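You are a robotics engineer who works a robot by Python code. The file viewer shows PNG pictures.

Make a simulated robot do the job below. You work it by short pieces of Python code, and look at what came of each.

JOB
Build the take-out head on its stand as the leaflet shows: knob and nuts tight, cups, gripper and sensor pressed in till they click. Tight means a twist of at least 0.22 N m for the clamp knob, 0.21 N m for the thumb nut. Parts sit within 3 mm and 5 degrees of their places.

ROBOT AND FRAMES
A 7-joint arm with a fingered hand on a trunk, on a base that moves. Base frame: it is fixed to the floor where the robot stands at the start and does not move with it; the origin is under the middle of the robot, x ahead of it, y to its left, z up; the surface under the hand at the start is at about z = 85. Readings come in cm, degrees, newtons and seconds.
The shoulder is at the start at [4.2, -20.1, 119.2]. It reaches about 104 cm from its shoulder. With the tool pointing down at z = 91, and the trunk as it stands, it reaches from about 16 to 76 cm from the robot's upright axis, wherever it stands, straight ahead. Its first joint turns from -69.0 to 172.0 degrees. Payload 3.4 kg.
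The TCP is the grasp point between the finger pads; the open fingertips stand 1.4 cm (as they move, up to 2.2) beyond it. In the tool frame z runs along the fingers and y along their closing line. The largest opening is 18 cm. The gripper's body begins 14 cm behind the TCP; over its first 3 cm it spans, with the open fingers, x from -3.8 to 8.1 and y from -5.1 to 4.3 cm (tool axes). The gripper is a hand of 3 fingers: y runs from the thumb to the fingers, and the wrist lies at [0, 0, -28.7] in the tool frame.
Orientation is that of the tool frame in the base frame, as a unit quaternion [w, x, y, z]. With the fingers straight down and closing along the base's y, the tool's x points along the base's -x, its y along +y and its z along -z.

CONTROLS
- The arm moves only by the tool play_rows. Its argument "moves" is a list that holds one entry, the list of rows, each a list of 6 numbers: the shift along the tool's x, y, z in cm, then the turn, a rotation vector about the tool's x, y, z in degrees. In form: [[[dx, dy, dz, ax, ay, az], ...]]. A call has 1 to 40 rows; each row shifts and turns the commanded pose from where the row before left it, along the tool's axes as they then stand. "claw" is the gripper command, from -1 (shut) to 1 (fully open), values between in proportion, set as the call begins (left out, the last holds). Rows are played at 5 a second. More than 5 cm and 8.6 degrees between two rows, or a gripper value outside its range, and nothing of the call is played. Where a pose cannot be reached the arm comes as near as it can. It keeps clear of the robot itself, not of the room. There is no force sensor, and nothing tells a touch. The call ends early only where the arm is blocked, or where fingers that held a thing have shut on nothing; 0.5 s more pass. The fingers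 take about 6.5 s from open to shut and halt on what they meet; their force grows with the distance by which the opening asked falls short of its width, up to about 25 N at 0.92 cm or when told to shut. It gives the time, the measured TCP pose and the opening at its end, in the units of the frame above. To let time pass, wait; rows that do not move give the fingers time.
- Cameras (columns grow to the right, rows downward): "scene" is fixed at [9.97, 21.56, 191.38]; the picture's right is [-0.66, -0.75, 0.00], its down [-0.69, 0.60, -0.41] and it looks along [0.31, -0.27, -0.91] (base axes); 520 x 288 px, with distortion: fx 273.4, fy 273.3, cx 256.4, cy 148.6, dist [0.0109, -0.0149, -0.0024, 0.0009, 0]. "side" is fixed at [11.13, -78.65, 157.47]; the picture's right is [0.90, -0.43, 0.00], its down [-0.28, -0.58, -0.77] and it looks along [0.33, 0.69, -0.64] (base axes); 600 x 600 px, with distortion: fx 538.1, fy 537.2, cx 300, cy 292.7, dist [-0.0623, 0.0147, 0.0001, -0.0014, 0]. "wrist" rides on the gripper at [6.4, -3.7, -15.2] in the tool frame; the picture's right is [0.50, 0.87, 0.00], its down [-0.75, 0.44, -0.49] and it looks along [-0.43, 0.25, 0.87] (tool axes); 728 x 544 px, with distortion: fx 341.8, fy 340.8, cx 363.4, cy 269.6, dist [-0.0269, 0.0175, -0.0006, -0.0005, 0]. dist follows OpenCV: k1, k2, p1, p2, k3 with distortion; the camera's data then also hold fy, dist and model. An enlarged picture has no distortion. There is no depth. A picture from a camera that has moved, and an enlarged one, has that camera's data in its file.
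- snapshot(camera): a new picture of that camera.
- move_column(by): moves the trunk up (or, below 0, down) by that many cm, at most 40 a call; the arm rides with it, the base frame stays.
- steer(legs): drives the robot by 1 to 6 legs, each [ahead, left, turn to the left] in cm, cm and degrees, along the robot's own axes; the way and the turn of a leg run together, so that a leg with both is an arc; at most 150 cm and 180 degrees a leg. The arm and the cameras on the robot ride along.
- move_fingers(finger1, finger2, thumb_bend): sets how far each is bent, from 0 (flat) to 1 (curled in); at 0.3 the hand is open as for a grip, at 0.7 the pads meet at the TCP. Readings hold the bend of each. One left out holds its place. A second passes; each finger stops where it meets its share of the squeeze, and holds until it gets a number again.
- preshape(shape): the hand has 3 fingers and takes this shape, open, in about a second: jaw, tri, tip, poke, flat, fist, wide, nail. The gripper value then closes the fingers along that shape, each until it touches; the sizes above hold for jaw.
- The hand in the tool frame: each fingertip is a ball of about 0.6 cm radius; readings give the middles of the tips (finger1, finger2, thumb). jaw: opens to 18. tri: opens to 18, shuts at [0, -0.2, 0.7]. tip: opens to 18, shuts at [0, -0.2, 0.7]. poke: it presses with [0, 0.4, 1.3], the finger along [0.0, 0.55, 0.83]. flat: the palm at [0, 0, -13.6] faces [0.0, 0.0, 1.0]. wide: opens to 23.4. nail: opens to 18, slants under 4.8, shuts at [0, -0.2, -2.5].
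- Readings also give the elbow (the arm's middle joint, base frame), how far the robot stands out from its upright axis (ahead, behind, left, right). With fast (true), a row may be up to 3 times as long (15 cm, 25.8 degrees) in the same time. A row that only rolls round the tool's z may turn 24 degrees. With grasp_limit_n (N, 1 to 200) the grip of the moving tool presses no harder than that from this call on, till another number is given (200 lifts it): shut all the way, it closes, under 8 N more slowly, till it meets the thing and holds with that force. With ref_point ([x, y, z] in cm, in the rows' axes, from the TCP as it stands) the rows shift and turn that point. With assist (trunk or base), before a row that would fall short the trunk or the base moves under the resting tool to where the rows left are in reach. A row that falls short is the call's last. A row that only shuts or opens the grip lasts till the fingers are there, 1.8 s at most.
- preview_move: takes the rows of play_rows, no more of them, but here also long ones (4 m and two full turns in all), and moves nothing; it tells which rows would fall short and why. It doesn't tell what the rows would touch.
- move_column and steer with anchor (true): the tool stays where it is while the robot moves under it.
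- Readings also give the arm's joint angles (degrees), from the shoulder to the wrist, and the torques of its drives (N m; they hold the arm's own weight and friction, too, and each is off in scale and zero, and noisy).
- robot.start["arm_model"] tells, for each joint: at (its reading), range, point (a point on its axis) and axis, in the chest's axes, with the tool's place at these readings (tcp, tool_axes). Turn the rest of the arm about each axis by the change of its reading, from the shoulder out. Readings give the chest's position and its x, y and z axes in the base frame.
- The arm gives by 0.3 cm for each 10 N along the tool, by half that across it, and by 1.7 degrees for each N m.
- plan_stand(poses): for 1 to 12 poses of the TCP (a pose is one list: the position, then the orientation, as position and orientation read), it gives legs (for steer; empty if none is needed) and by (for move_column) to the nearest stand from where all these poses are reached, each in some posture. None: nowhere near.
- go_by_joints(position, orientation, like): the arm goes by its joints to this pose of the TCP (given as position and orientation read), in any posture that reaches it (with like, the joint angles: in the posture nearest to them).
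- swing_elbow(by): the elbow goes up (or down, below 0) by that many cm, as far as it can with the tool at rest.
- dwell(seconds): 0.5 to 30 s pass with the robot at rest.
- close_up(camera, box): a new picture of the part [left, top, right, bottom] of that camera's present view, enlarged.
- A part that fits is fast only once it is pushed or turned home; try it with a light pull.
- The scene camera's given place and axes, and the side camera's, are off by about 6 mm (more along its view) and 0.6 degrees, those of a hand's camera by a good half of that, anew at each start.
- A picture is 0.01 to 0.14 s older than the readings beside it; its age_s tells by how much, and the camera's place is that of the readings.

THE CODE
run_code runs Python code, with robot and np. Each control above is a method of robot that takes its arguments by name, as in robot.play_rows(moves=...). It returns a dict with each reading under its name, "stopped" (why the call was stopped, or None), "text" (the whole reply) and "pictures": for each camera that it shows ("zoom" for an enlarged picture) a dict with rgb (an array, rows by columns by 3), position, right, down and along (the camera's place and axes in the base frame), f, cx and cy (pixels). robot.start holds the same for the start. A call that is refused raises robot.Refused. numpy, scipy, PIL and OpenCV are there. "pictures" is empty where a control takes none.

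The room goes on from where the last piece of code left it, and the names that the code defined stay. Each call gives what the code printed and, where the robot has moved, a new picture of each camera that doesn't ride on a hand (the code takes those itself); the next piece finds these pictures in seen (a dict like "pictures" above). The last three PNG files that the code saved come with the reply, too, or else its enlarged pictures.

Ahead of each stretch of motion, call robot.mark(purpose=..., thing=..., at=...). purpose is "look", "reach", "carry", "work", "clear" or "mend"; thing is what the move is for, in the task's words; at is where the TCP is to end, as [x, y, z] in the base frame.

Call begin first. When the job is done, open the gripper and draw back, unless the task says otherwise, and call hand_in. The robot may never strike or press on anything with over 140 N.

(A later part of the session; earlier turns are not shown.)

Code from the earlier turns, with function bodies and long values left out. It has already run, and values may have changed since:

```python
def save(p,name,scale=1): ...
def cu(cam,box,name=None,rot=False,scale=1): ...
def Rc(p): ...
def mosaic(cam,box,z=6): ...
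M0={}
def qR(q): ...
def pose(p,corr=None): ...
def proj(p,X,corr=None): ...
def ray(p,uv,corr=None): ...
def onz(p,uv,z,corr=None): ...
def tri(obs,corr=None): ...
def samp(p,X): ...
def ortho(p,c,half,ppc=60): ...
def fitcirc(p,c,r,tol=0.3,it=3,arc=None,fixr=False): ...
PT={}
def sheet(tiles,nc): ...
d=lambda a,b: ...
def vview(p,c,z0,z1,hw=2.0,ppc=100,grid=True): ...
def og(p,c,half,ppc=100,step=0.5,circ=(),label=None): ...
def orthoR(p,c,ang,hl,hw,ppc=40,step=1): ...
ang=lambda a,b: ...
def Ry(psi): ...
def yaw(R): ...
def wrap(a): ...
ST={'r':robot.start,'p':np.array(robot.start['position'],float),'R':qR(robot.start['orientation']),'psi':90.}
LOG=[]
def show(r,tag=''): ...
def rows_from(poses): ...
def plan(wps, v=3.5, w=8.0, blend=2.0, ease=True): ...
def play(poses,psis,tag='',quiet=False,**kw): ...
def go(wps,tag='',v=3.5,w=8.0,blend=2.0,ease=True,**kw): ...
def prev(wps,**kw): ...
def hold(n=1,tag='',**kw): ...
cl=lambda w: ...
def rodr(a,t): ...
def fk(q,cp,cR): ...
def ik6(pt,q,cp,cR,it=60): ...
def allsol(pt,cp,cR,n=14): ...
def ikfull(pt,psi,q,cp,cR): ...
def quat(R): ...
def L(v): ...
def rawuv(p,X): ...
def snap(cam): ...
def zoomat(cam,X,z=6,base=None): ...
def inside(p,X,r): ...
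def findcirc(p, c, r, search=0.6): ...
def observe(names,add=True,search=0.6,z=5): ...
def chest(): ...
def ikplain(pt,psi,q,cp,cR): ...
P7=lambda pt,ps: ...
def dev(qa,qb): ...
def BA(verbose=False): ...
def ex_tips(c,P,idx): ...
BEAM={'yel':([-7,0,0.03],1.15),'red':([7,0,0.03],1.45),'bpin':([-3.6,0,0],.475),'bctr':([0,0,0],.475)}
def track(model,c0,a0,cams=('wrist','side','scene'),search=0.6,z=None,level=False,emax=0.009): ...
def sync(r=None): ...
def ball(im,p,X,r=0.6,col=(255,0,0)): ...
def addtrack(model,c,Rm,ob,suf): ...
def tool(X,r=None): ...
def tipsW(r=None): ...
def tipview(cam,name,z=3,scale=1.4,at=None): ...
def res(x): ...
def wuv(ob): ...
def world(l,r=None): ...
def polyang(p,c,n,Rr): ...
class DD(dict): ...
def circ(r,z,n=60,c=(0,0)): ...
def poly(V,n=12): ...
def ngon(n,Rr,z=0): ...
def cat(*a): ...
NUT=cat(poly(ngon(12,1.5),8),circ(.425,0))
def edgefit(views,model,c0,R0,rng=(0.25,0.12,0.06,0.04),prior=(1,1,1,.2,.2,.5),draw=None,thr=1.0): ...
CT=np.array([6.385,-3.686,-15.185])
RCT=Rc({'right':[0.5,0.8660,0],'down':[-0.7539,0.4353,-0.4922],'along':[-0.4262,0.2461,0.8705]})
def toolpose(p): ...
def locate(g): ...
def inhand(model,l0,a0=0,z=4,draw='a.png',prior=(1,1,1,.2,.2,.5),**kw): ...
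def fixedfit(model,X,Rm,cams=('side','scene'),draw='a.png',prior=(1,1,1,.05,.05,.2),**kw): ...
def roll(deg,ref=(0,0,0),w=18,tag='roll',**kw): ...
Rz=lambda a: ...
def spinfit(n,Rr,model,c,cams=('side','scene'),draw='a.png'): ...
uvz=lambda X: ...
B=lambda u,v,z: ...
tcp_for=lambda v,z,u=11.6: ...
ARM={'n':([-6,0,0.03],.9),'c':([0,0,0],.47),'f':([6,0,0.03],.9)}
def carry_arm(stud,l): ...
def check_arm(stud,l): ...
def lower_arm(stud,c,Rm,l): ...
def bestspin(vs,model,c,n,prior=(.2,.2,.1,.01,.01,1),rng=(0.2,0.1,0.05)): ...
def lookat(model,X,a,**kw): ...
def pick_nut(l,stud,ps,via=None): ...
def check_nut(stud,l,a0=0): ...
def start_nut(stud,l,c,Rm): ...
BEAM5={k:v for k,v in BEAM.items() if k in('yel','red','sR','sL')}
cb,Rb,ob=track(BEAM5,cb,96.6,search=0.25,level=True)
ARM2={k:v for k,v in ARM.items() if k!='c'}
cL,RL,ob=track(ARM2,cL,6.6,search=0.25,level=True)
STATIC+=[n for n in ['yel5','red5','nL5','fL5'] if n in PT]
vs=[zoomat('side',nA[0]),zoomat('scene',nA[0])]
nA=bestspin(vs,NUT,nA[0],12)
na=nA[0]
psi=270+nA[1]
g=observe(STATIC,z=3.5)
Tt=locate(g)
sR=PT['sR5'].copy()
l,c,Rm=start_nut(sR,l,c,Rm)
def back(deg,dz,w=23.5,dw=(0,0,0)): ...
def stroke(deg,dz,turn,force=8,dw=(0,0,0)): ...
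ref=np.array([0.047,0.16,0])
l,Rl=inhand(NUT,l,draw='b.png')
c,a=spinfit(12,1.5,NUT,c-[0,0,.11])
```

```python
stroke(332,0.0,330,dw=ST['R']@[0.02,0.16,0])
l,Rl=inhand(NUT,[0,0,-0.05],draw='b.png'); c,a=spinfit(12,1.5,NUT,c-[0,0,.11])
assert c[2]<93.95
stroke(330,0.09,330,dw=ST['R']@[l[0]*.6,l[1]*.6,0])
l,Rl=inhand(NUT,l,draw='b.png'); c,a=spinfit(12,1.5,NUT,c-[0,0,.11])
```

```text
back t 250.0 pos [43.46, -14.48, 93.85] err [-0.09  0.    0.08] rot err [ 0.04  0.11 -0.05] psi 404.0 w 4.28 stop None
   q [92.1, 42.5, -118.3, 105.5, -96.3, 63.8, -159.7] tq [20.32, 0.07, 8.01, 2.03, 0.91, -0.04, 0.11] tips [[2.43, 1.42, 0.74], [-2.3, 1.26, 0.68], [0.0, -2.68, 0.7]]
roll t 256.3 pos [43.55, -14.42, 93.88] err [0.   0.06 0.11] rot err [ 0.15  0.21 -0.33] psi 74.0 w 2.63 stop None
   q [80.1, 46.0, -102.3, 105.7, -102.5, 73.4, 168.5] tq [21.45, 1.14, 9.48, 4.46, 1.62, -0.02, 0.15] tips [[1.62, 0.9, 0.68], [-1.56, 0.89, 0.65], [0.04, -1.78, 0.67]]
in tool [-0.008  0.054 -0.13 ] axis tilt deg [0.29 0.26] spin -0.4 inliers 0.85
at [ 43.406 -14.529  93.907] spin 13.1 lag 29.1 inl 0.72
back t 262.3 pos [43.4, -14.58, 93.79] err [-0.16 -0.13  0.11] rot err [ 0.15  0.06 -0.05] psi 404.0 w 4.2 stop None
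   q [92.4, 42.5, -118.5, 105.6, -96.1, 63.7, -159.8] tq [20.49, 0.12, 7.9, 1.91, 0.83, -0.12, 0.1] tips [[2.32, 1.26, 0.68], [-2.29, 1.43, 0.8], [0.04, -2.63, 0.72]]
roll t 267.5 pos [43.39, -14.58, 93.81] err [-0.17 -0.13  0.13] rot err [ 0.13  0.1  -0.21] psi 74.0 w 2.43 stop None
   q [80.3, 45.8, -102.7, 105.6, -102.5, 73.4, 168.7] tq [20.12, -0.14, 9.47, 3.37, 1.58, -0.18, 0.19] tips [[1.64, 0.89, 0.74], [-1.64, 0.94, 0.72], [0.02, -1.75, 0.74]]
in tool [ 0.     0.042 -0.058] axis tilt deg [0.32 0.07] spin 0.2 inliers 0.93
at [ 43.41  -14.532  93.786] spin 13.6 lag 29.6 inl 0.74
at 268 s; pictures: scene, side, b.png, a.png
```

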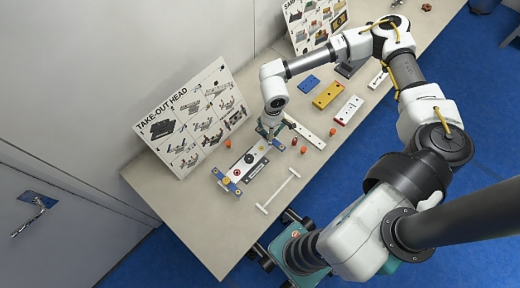

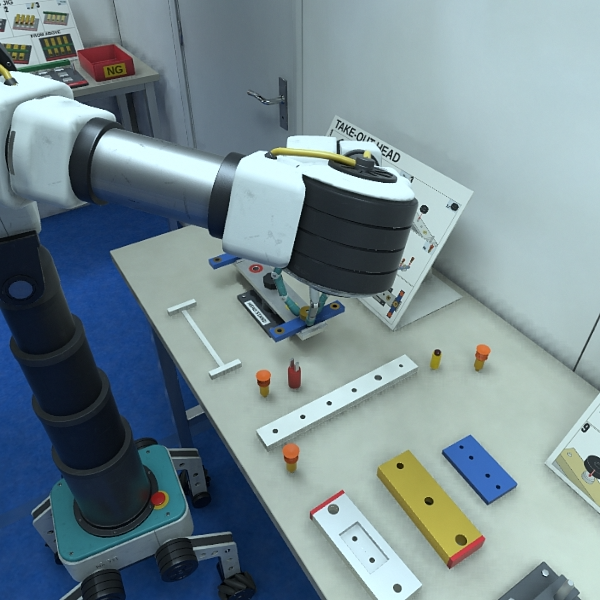

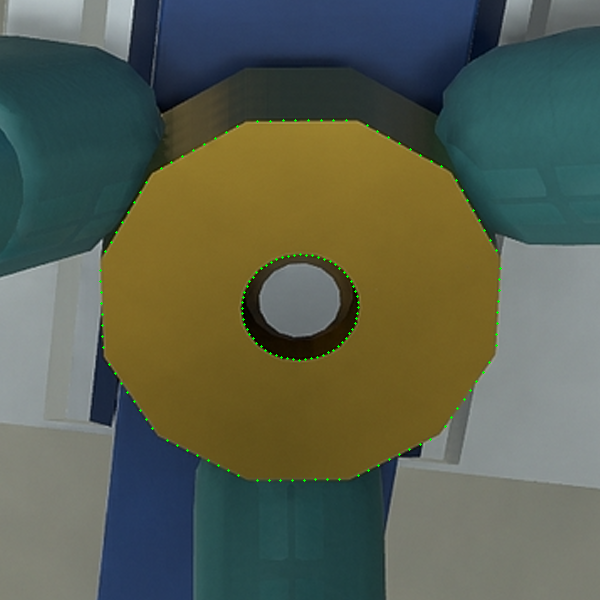

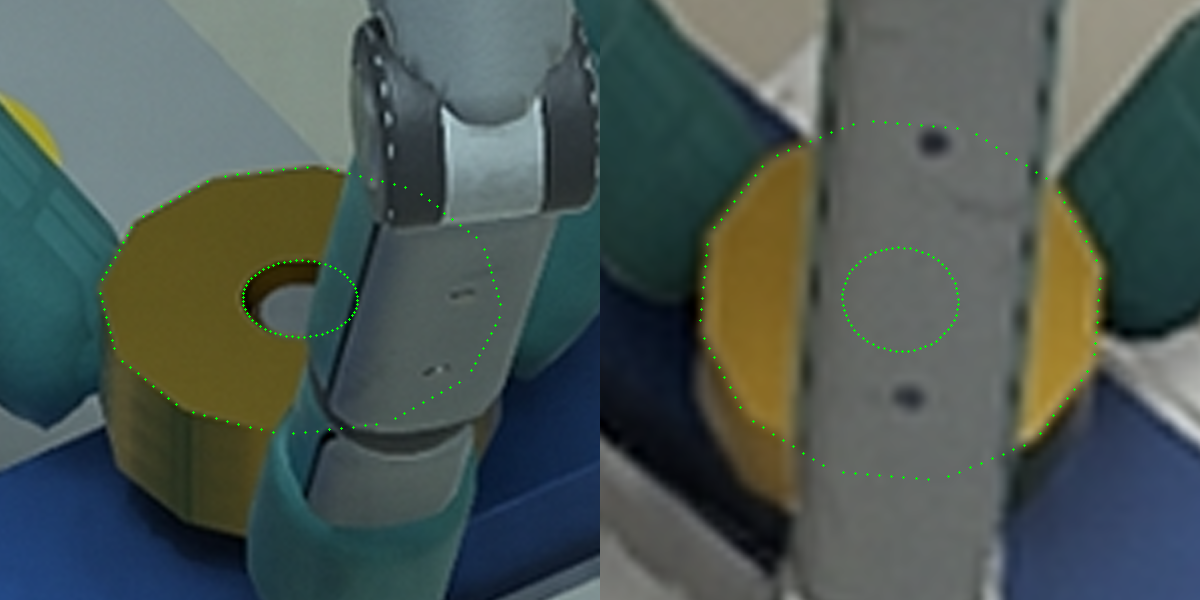

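```python
stroke(240,-0.02,132,force=17,dw=ST['R']@[l[0]*.6,l[1]*.6,0])
c,a=spinfit(12,1.5,NUT,c-[0,0,.04])
roll(24,w=8)
c,a=spinfit(12,1.5,NUT,c); p=tipview('wrist','b.png',4,1)
```

```text
back t 271.9 pos [43.45, -14.41, 93.9] err [-0.12  0.02  0.2 ] rot err [ 0.06  0.15 -0.21] psi 314.0 w 4.22 stop None
   q [90.3, 43.0, -115.8, 105.5, -97.4, 65.6, -69.8] tq [20.38, 0.59, 8.15, 1.56, 0.93, -0.16, 0.12] tips [[2.3, 1.38, 0.77], [-2.33, 1.24, 0.71], [-0.01, -2.84, 0.64]]
roll t 275.4 pos [43.57, -14.33, 93.81] err [0.   0.1  0.11] rot err [-0.    0.16 -0.22] psi 182.0 w 2.45 stop None
   q [85.7, 44.4, -109.9, 105.5, -99.7, 69.0, 61.5] tq [22.28, 0.3, 8.41, 2.62, 1.13, 0.21, 0.24] tips [[1.72, 0.78, 0.69], [-1.41, 0.88, 0.71], [0.07, -1.79, 0.66]]
at [ 43.414 -14.554  93.761] spin 7.7 lag 5.7 inl 0.68
roll t 276.9 pos [43.59, -14.32, 93.8] err [0.02 0.11 0.1 ] rot err [ 0.06 -0.1   0.14] psi 158.0 w 2.49 stop None
   q [84.2, 44.9, -107.8, 105.6, -100.7, 70.2, 85.2] tq [19.54, 2.14, 8.34, 2.73, 1.64, 0.51, 0.4] tips [[1.76, 0.7, 0.74], [-1.41, 0.88, 0.71], [0.07, -1.79, 0.66]]
at [ 43.413 -14.55   93.749] spin 17.3 lag 9.3 inl 0.80
at 277 s; pictures: scene, side, a.png, b.png
```

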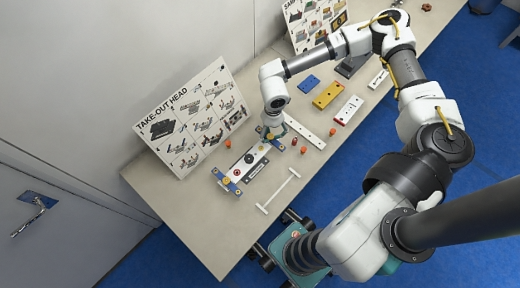

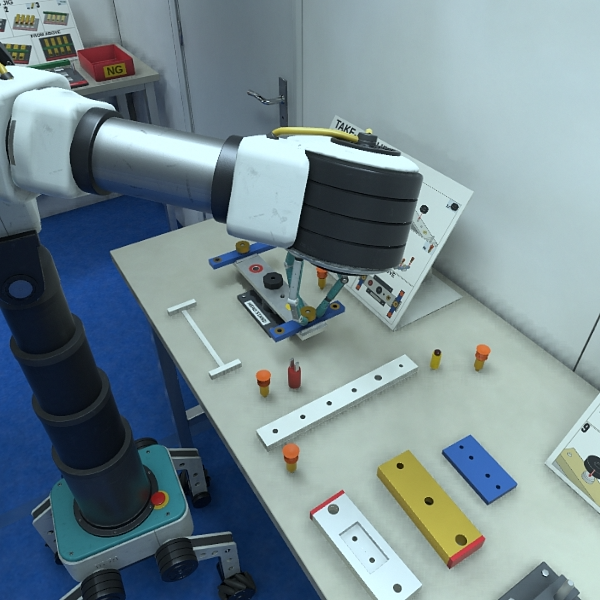

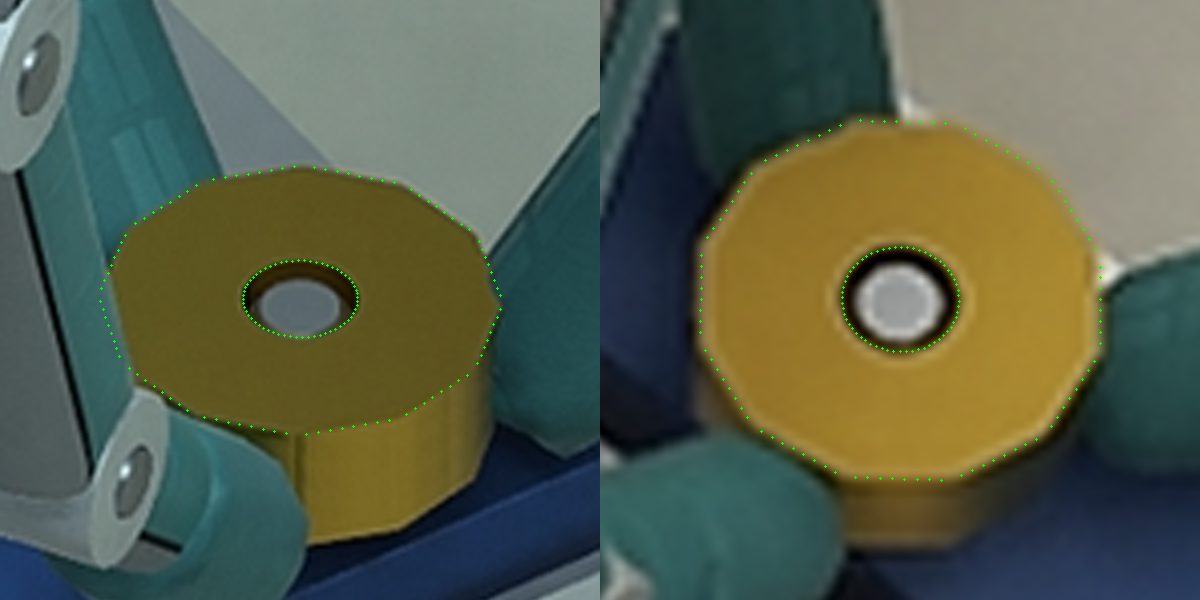

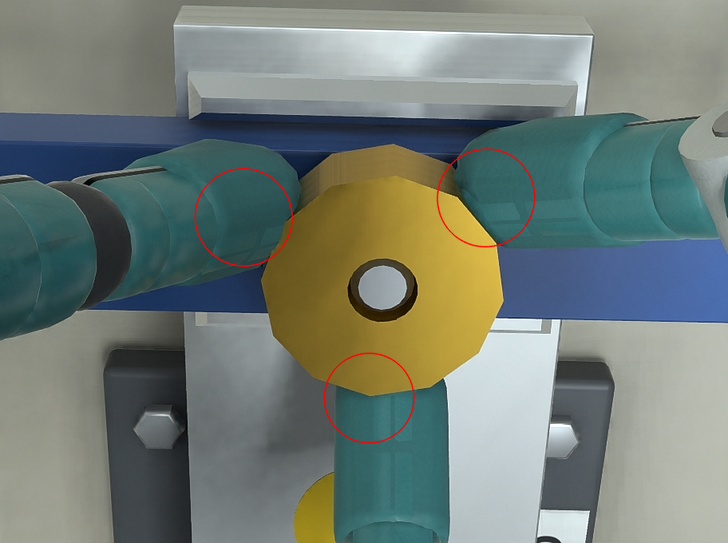

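```python
roll(14,w=6)
c,a=spinfit(12,1.5,NUT,c); p=tipview('wrist','b.png',4,1)
r=robot.dwell(seconds=0.5); ST['r']=r; show(r)
```

```text
roll t 278.3 pos [43.61, -14.37, 93.81] err [0.04 0.06 0.11] rot err [0.05 0.15 0.26] psi 144.0 w 2.49 stop None
   q [83.3, 45.2, -106.6, 105.5, -100.9, 71.0, 98.6] tq [20.35, 1.3, 8.22, 3.26, 1.37, 0.91, 0.6] tips [[1.67, 0.82, 0.67], [-1.41, 0.88, 0.71], [0.07, -1.79, 0.66]]
at [ 43.409 -14.55   93.747] spin 7.0 lag 13.0 inl 0.84
 t 278.8 pos [43.59, -14.37, 93.81] err [0.02 0.06 0.11] rot err [-0.15  0.05  0.41] psi 144.0 w 2.52 stop None
   q [83.3, 45.1, -106.6, 105.6, -101.1, 71.1, 98.8] tq [20.47, 1.96, 8.02, 3.04, 1.53, 0.58, 0.55] tips [[1.64, 0.78, 0.74], [-1.41, 0.88, 0.71], [0.07, -1.79, 0.66]]
at 279 s; pictures: scene, side, a.png, b.png
```

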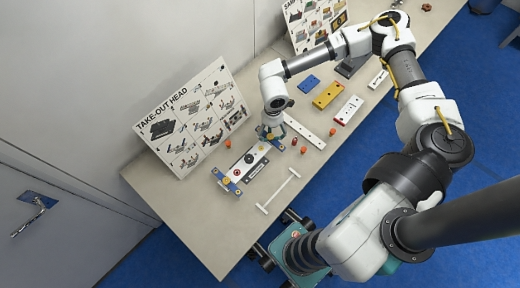

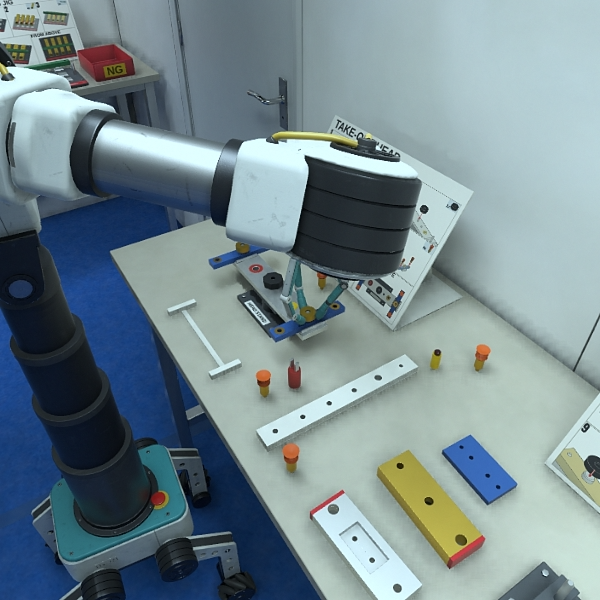

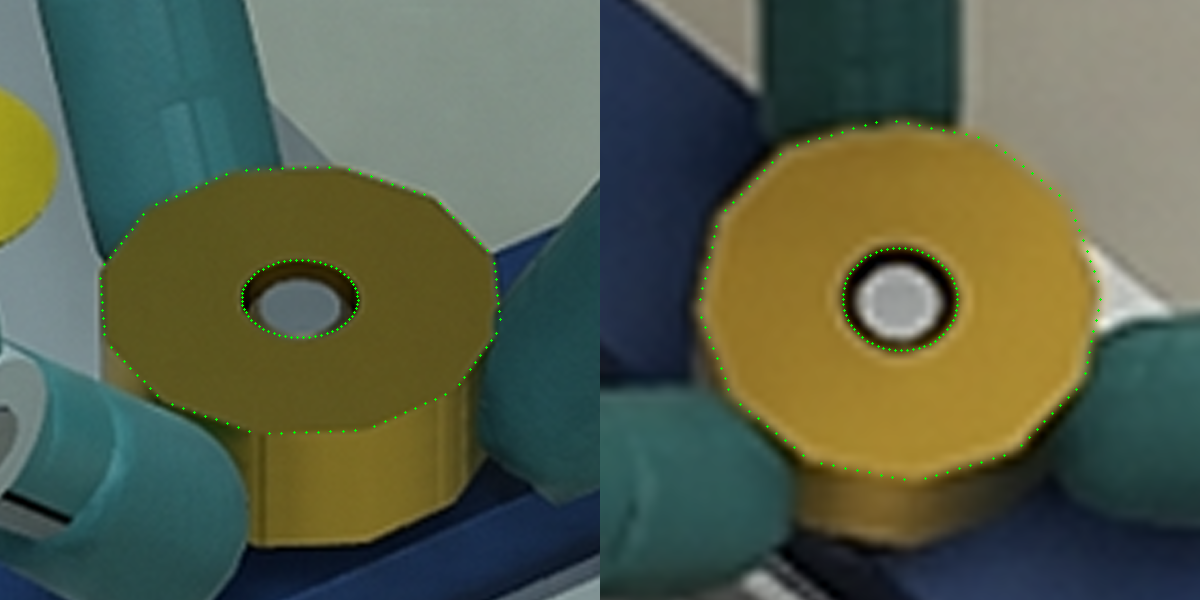

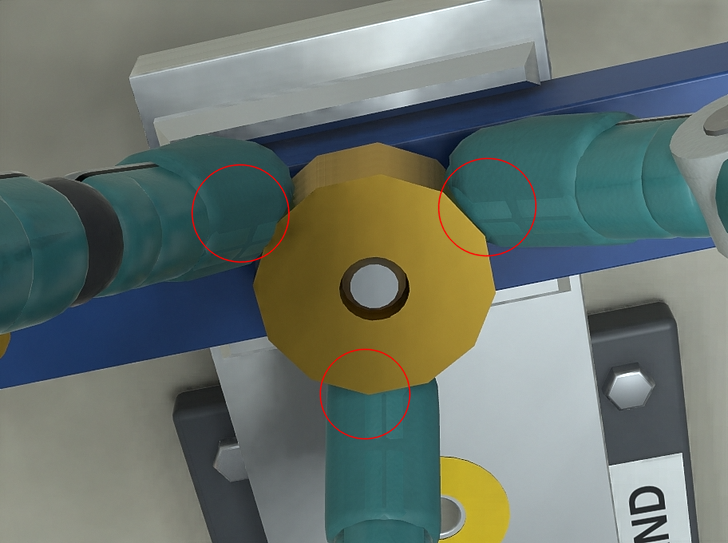

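```python
save(snap('scene'),'a.png',2); save(snap('side'),'b.png',1.5); save(snap('wrist'),'c.png')
```

```text
at 279 s; pictures: a.png, b.png, c.png
```

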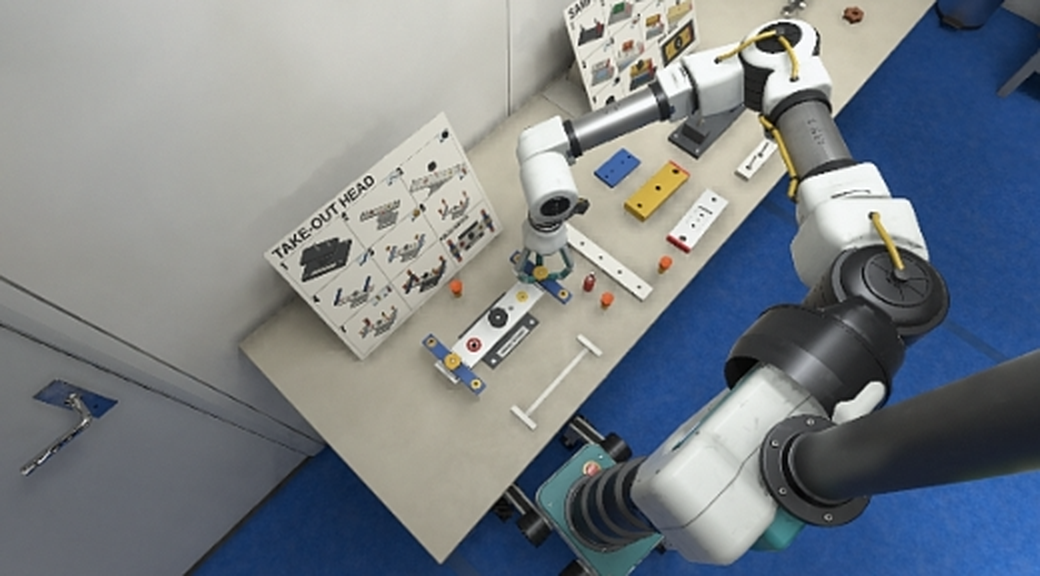

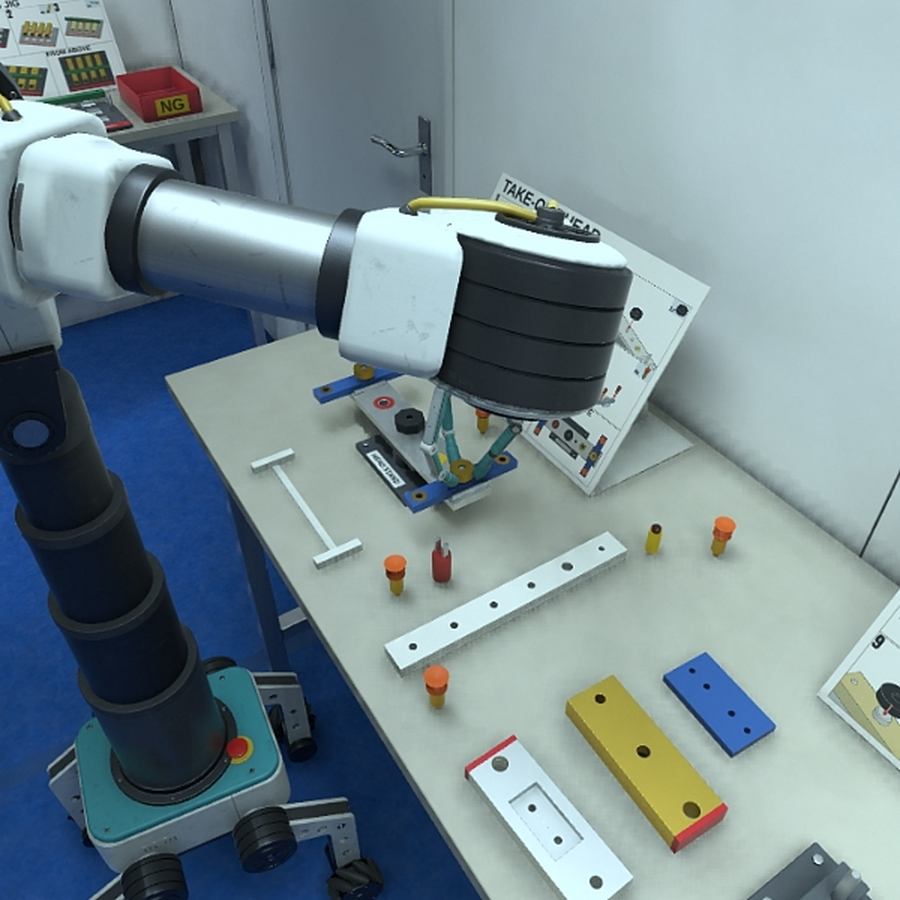

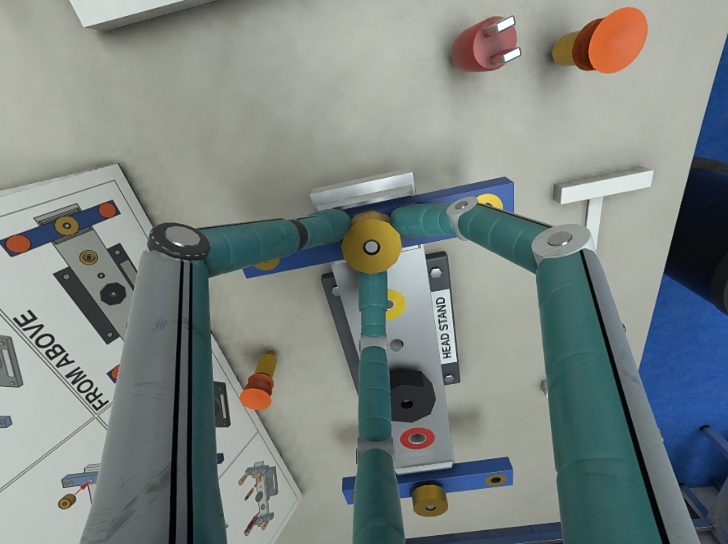

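```python
W=snap('wrist')
g=observe(STATIC,z=3.5); locate(g)
pg=zoomat('wrist',[36.85,-22.7,89],6,W); pc=zoomat('wrist',PT['c2']-[0,0,2],5,W); pc1=zoomat('wrist',PT['c1']-[0,0,2.5],6,W)
save(pg,'a.png'); save(pc,'b.png'); save(pc1,'c.png')
```

```text
seen {'pin': [-0.16, 0.12], 'c1': [-0.08, 0.17], 'c2': [-0.18, 0.02], 'yel5': [-0.14, 0.07], 'nL5': [-0.22, 0.19]}
true TCP [ 43.43 -14.55  93.79] true-reading [ 0.14 -0.03 -0.09] true-cmd [-0.13 -0.12  0.09] rot true-cmd [-0.11  0.16  0.3 ] worst 2.1
at 279 s; pictures: a.png, b.png, c.png
```

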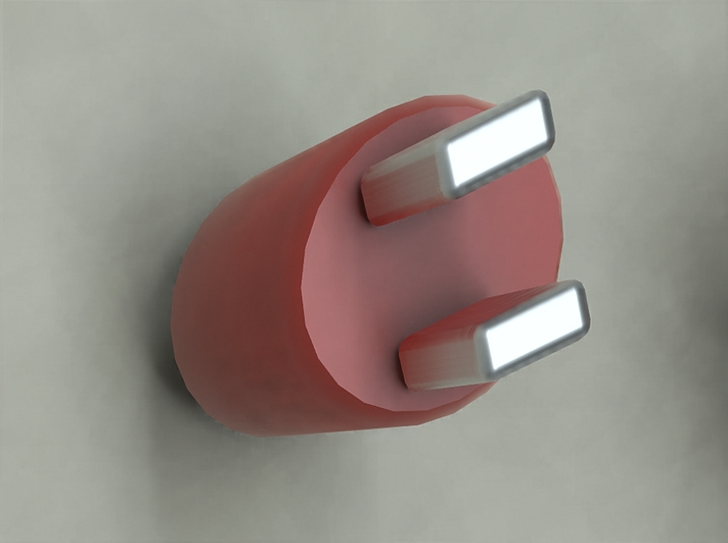

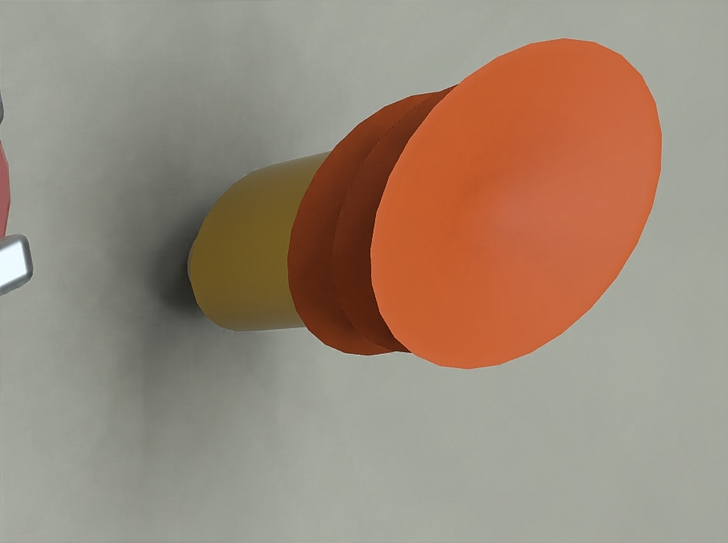

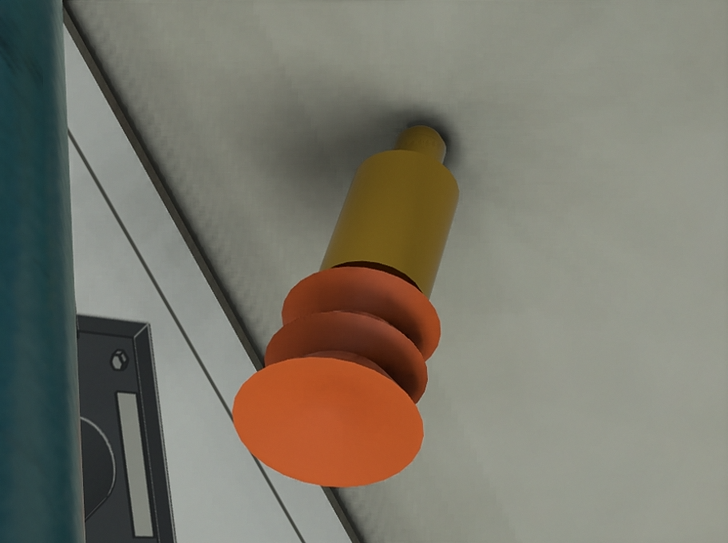

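```python
def lathe(rings,cyls=(),extra=None,n=72):
    # rings: (r,z) discs; cyls: (r,z0,z1) silhouettes; hidden parts are removed
    def model(p,c,Rm):
        o=Rm.T@(pose(p)[0]-c); a=np.arctan2(o[1],o[0]); D=np.hypot(o[0],o[1]); out=[]
        discs=list(rings)+[(r,z) for r,z0,z1 in cyls for z in np.linspace(z0,z1,25)]
        def vis(P,Tn,own=None):
            ok=np.ones(len(P),bool)
            for r,z in discs:
                Q=P+(o-P)*((z-P[:,2])/(o[2]-P[:,2]))[:,None]
                m=-0.002 if own is not None and abs(r-own)<1e-6 else 0.06
                ok&=~((z>P[:,2]+1e-3)&(np.hypot(Q[:,0],Q[:,1])<r+m))
            return P[ok],Tn[ok]
        for r,z in rings: out.append(vis(*circ(r,z,n),own=r))
        for r,z0,z1 in cyls:
            for s in(-1,1):
                t=a+s*np.arccos(min(1,r/D)); zs=np.linspace(z0+.1,z1-.1,16)
                out.append(vis(np.c_[0*zs+r*np.cos(t),0*zs+r*np.sin(t),zs],np.tile([0,0,1.],(16,1)),own=r))
        if extra is not None: out.append(extra)
        return cat(*out)
    return model
def fixview(p):
    # put a wrist picture at the located (true) tool pose
    T,R=ST['true']; q=dict(p); Rcam=R@RCT
    q['position']=T+R@CT; q['right'],q['down'],q['along']=Rcam[:,0],Rcam[:,1],Rcam[:,2]; return q
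print(np.abs(Rc(fixview(pc))-Rc(pc)).max())
ZT=84.96
CUP=lathe([(1.245,5.4),(1.1,4.5),(1.1,3.6),(0.795,1.1)],[(0.795,1.1,3.3)])
for p,n,f in((pc,'c2','a.png'),(pc1,'c1','b.png')):
    c,Rm,q=edgefit([fixview(p)],CUP,np.r_[PT[n][:2],ZT],np.eye(3),prior=(1,1,.01,.001,.001,.001),draw=f); print(n,c.round(3),q)
save(np.hstack([vview(fixview(pc1),PT['c1'],84.5,91,hw=1.6,ppc=130),vview(zoomat('side',PT['c3']-[0,0,2.5]),PT['c3'],84.5,91,hw=1.6,ppc=130)]),'c.png')
```

```text
0.0012202418711105417
c2 [ 31.386 -22.18   84.98 ] 0.6976744186046512
c1 [53.744 -0.594 84.97 ] 0.7625570776255708
at 279 s; pictures: a.png, b.png, c.png
```

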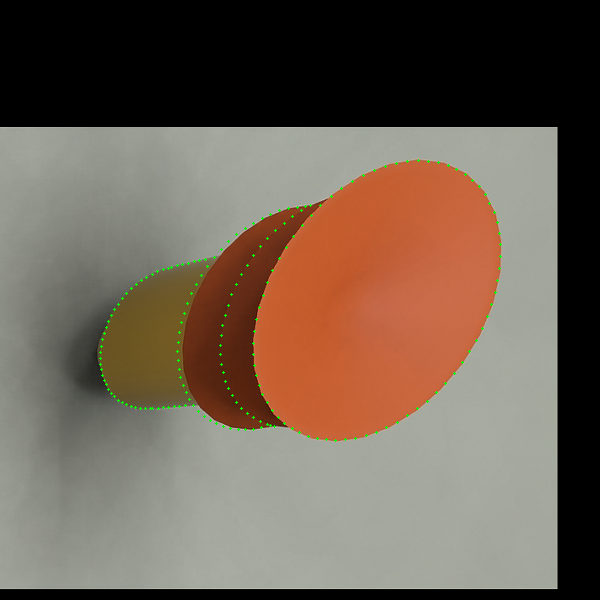

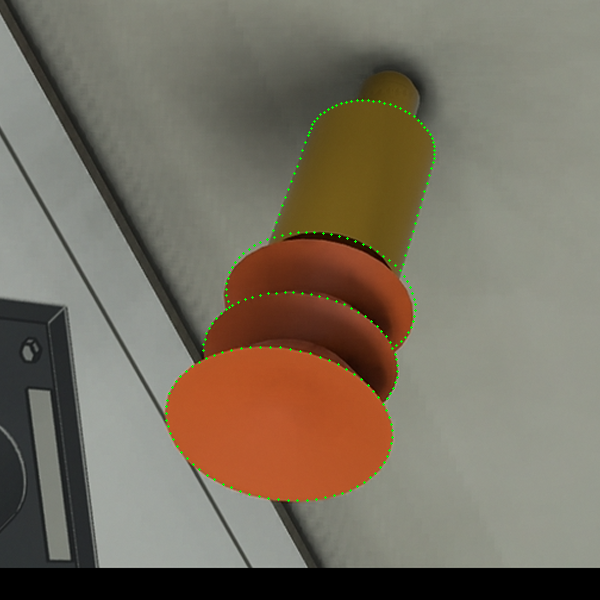

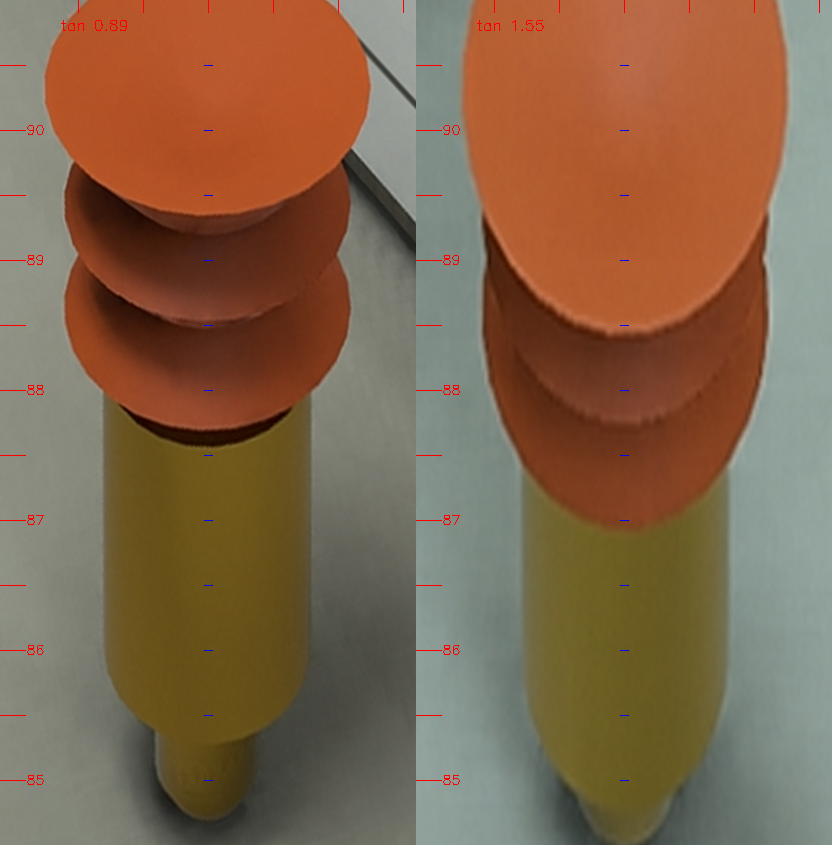

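```python
ZT=84.97
for zb in (1.0,1.05,1.1):
    CUP=lathe([(1.245,5.4),(1.095,4.5),(1.095,3.7),(0.795,zb)],[(0.795,zb,3.3)])
    print(zb,[ (lambda o:(o[0].round(3).tolist(),round(o[2],2)))(edgefit([fixview(p)],CUP,np.r_[PT[n][:2],ZT],np.eye(3),prior=(1,1,.01,.001,.001,.001))) for p,n in ((pc,'c2'),(pc1,'c1'))])
ps=zoomat('side',[36.85,-22.7,89]); pn=zoomat('scene',[36.85,-22.7,89]); pgf=fixview(pg)
save(np.hstack([vview(p,[36.85,-22.7],84.5,93,hw=1.8,ppc=100) for p in (pgf,ps,pn)]),'a.png')
save(np.vstack([np.hstack([og(p,[36.85,-22.7,z],1.8,100) for p in (pgf,ps,pn)]) for z in (89.97,91.65)]),'b.png')
```

```text
1.0 [([31.379, -22.181, 84.985], np.float64(0.72)), ([53.741, -0.6, 84.978], np.float64(0.81))]
1.05 [([31.382, -22.181, 84.986], np.float64(0.75)), ([53.743, -0.596, 84.977], np.float64(0.81))]
1.1 [([31.389, -22.179, 84.983], np.float64(0.82)), ([53.738, -0.606, 84.98], np.float64(0.92))]
Traceback (most recent call last):
  File "code100", line 6, in <module>
    save(np.hstack([vview(p,[36.85,-22.7],84.5,93,hw=1.8,ppc=100) for p in (pgf,ps,pn)]),'a.png')
                    ~~~~~^^^^^^^^^^^^^^^^^^^^^^^^^^^^^^^^^^^^^^^^
  File "code12", line 8, in vview
    o,R=pose(p); h=np.r_[(np.array(c)-o)[:2],0]; D=np.linalg.norm(h); h/=D; rt=np.array([h[1],-h[0],0])
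                          ~~~~~~~~~~~^~
ValueError: operands could not be broadcast together with shapes (2,) (3,)
at 279 s; pictures: 932_zoom.png, 933_zoom.png
```

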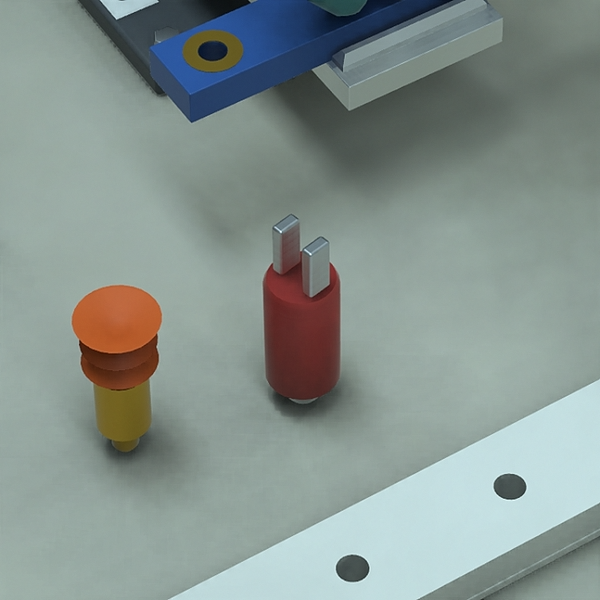

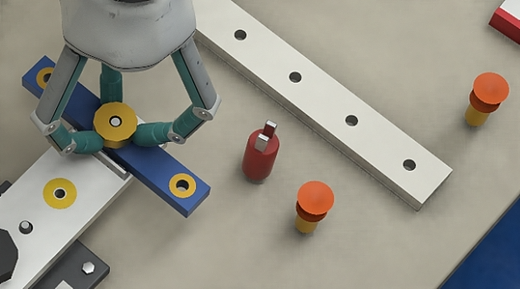

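```python
save(np.hstack([vview(p,[36.85,-22.7,88],84.5,93,hw=1.8,ppc=100) for p in (pgf,ps,pn)]),'a.png')
save(np.vstack([np.hstack([og(p,[36.85,-22.7,z],1.8,100) for p in (pgf,ps,pn)]) for z in (89.97,91.65)]),'b.png')
```

```text
at 279 s; pictures: a.png, b.png
```

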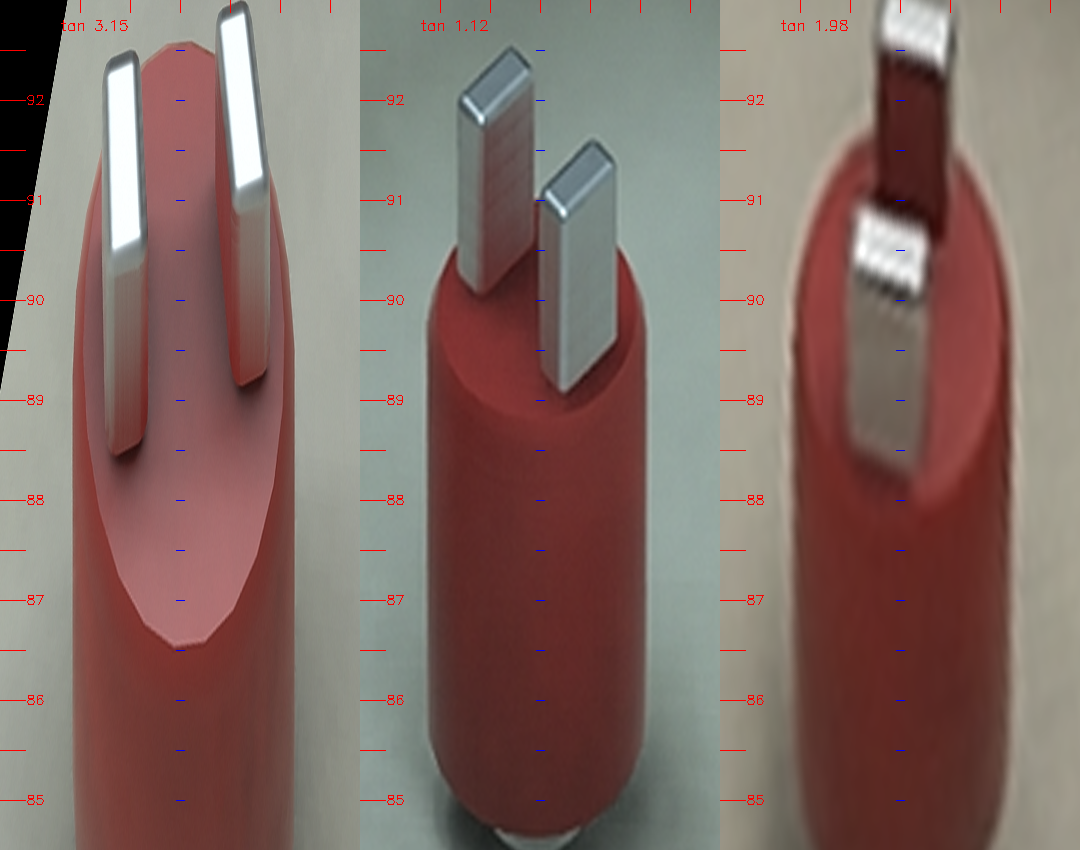

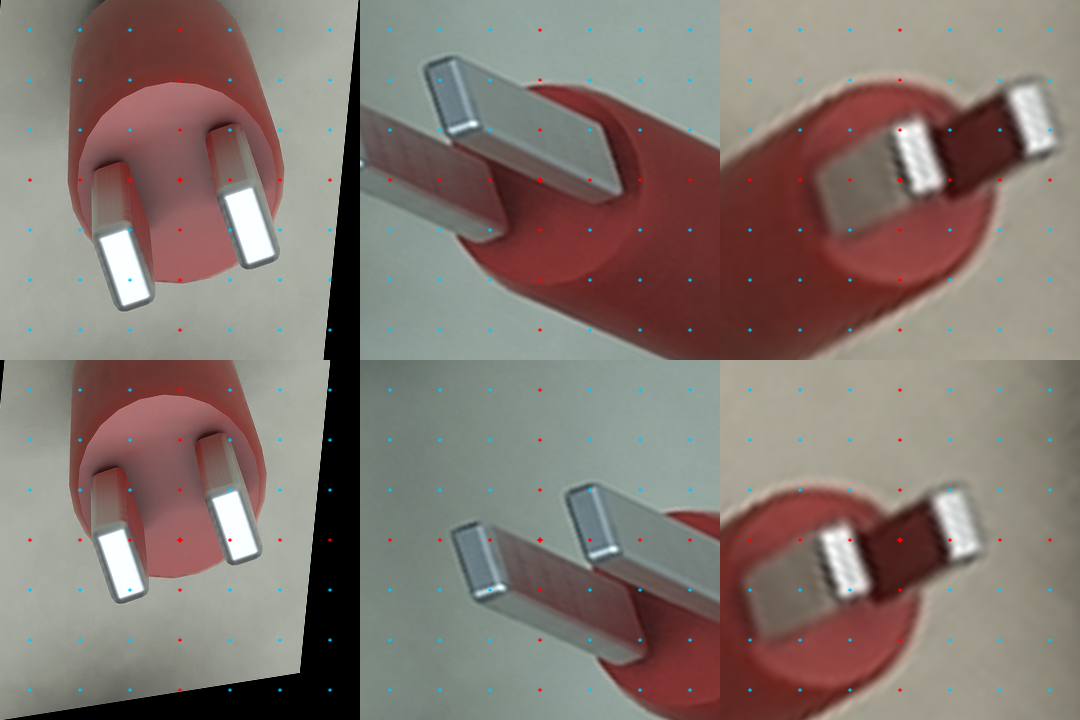

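```python
CUP=lathe([(1.245,5.4),(1.095,4.5),(1.095,3.7),(0.795,1.1)],[(0.795,1.1,3.3)])
def jaws(z=6.7,a=0.15,b=0.37): return cat(*[poly([[s*.6-a,-b,z],[s*.6+a,-b,z],[s*.6+a,b,z],[s*.6-a,b,z]],8) for s in(-1,1)])
for zt,zb in ((4.9,0.9),(4.95,0.9),(5.0,0.9),(4.9,1.0),(4.9,0.8)):
    GRIP=lathe([(1.095,zb)],[(1.095,zb,zt-.15)],extra=cat(circ(1.0,zt,72),jaws(6.66,.175,.395)))
    c,Rm,q=edgefit([pgf,ps,pn],GRIP,[36.82,-22.7,ZT],Rz(108.3),rng=(.1,.05,.03),prior=(1,1,.1,.001,.001,.1),draw='a.png' if (zt,zb)==(4.9,.9) else None); print(zt,zb,c.round(3),ang([0,0],Rm[:2,0]),q)
pss=zoomat('side',[61.25,-30.05,87.5])
save(np.hstack([vview(p,[61.25,-30.05,88],84.5,91,hw=1.4,ppc=100) for p in (pss,M0['scene'])]),'b.png')
save(np.hstack([og(p,[61.25,-30.05,89.87],1.5,100) for p in (pss,M0['scene'])]),'c.png')
for wps in ([([31.4,-22.2,88],132)],[([29.3,-37.4,88],132)],[([29.3,-37.4,88],160)],[([68.3,-33.7,88],140)],[([61.2,-30,88],140)],[([53.7,-.6,88],180)],[([34.6,9.6,94],150)]):
    r=prev(wps)
```

```text
4.9 0.9 [ 36.818 -22.676  85.023] 109.4444346688484 0.6374367622259697
4.95 0.9 [ 36.817 -22.675  85.008] 108.65006250714382 0.6421404682274248
5.0 0.9 [ 36.82  -22.672  85.005] 108.41398665179443 0.5759599332220368
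4.9 1.0 [ 36.826 -22.673  85.015] 108.66465880110442 0.5420875420875421
4.9 0.8 [ 36.808 -22.676  85.049] 110.48463672270702 0.6313993174061433
7 every row is in reach
fingertips at the last pose, as now bent (base frame): [[29.5, -22.6, 87.5], [31.7, -20.4, 87.5], [32.4, -23.5, 87.5]]
10 every row is in reach
fingertips at the last pose, as now bent (base frame): [[27.4, -37.8, 87.6], [29.5, -35.6, 87.6], [30.3, -38.7, 87.6]]
10 every row is in reach
fingertips at the last pose, as now bent (base frame): [[27.8, -38.6, 87.6], [28.7, -35.6, 87.6], [30.8, -38.0, 87.6]]
12 every row is in reach
fingertips at the last pose, as now bent (base frame): [[66.4, -34.5, 87.5], [68.3, -32.0, 87.5], [69.5, -34.9, 87.5]]
9 every row is in reach
fingertips at the last pose, as now bent (base frame): [[59.4, -30.8, 87.5], [61.2, -28.3, 87.5], [62.4, -31.2, 87.5]]
8 every row is in reach
fingertips at the last pose, as now bent (base frame): [[52.8, -2.2, 87.4], [52.6, 0.9, 87.4], [55.4, -0.6, 87.4]]
10 every row is in reach
fingertips at the last pose, as now bent (base frame): [[33.0, 8.7, 93.4], [34.4, 11.5, 93.4], [36.1, 8.8, 93.4]]
at 279 s; pictures: scene, side, a.png, b.png, c.png
```

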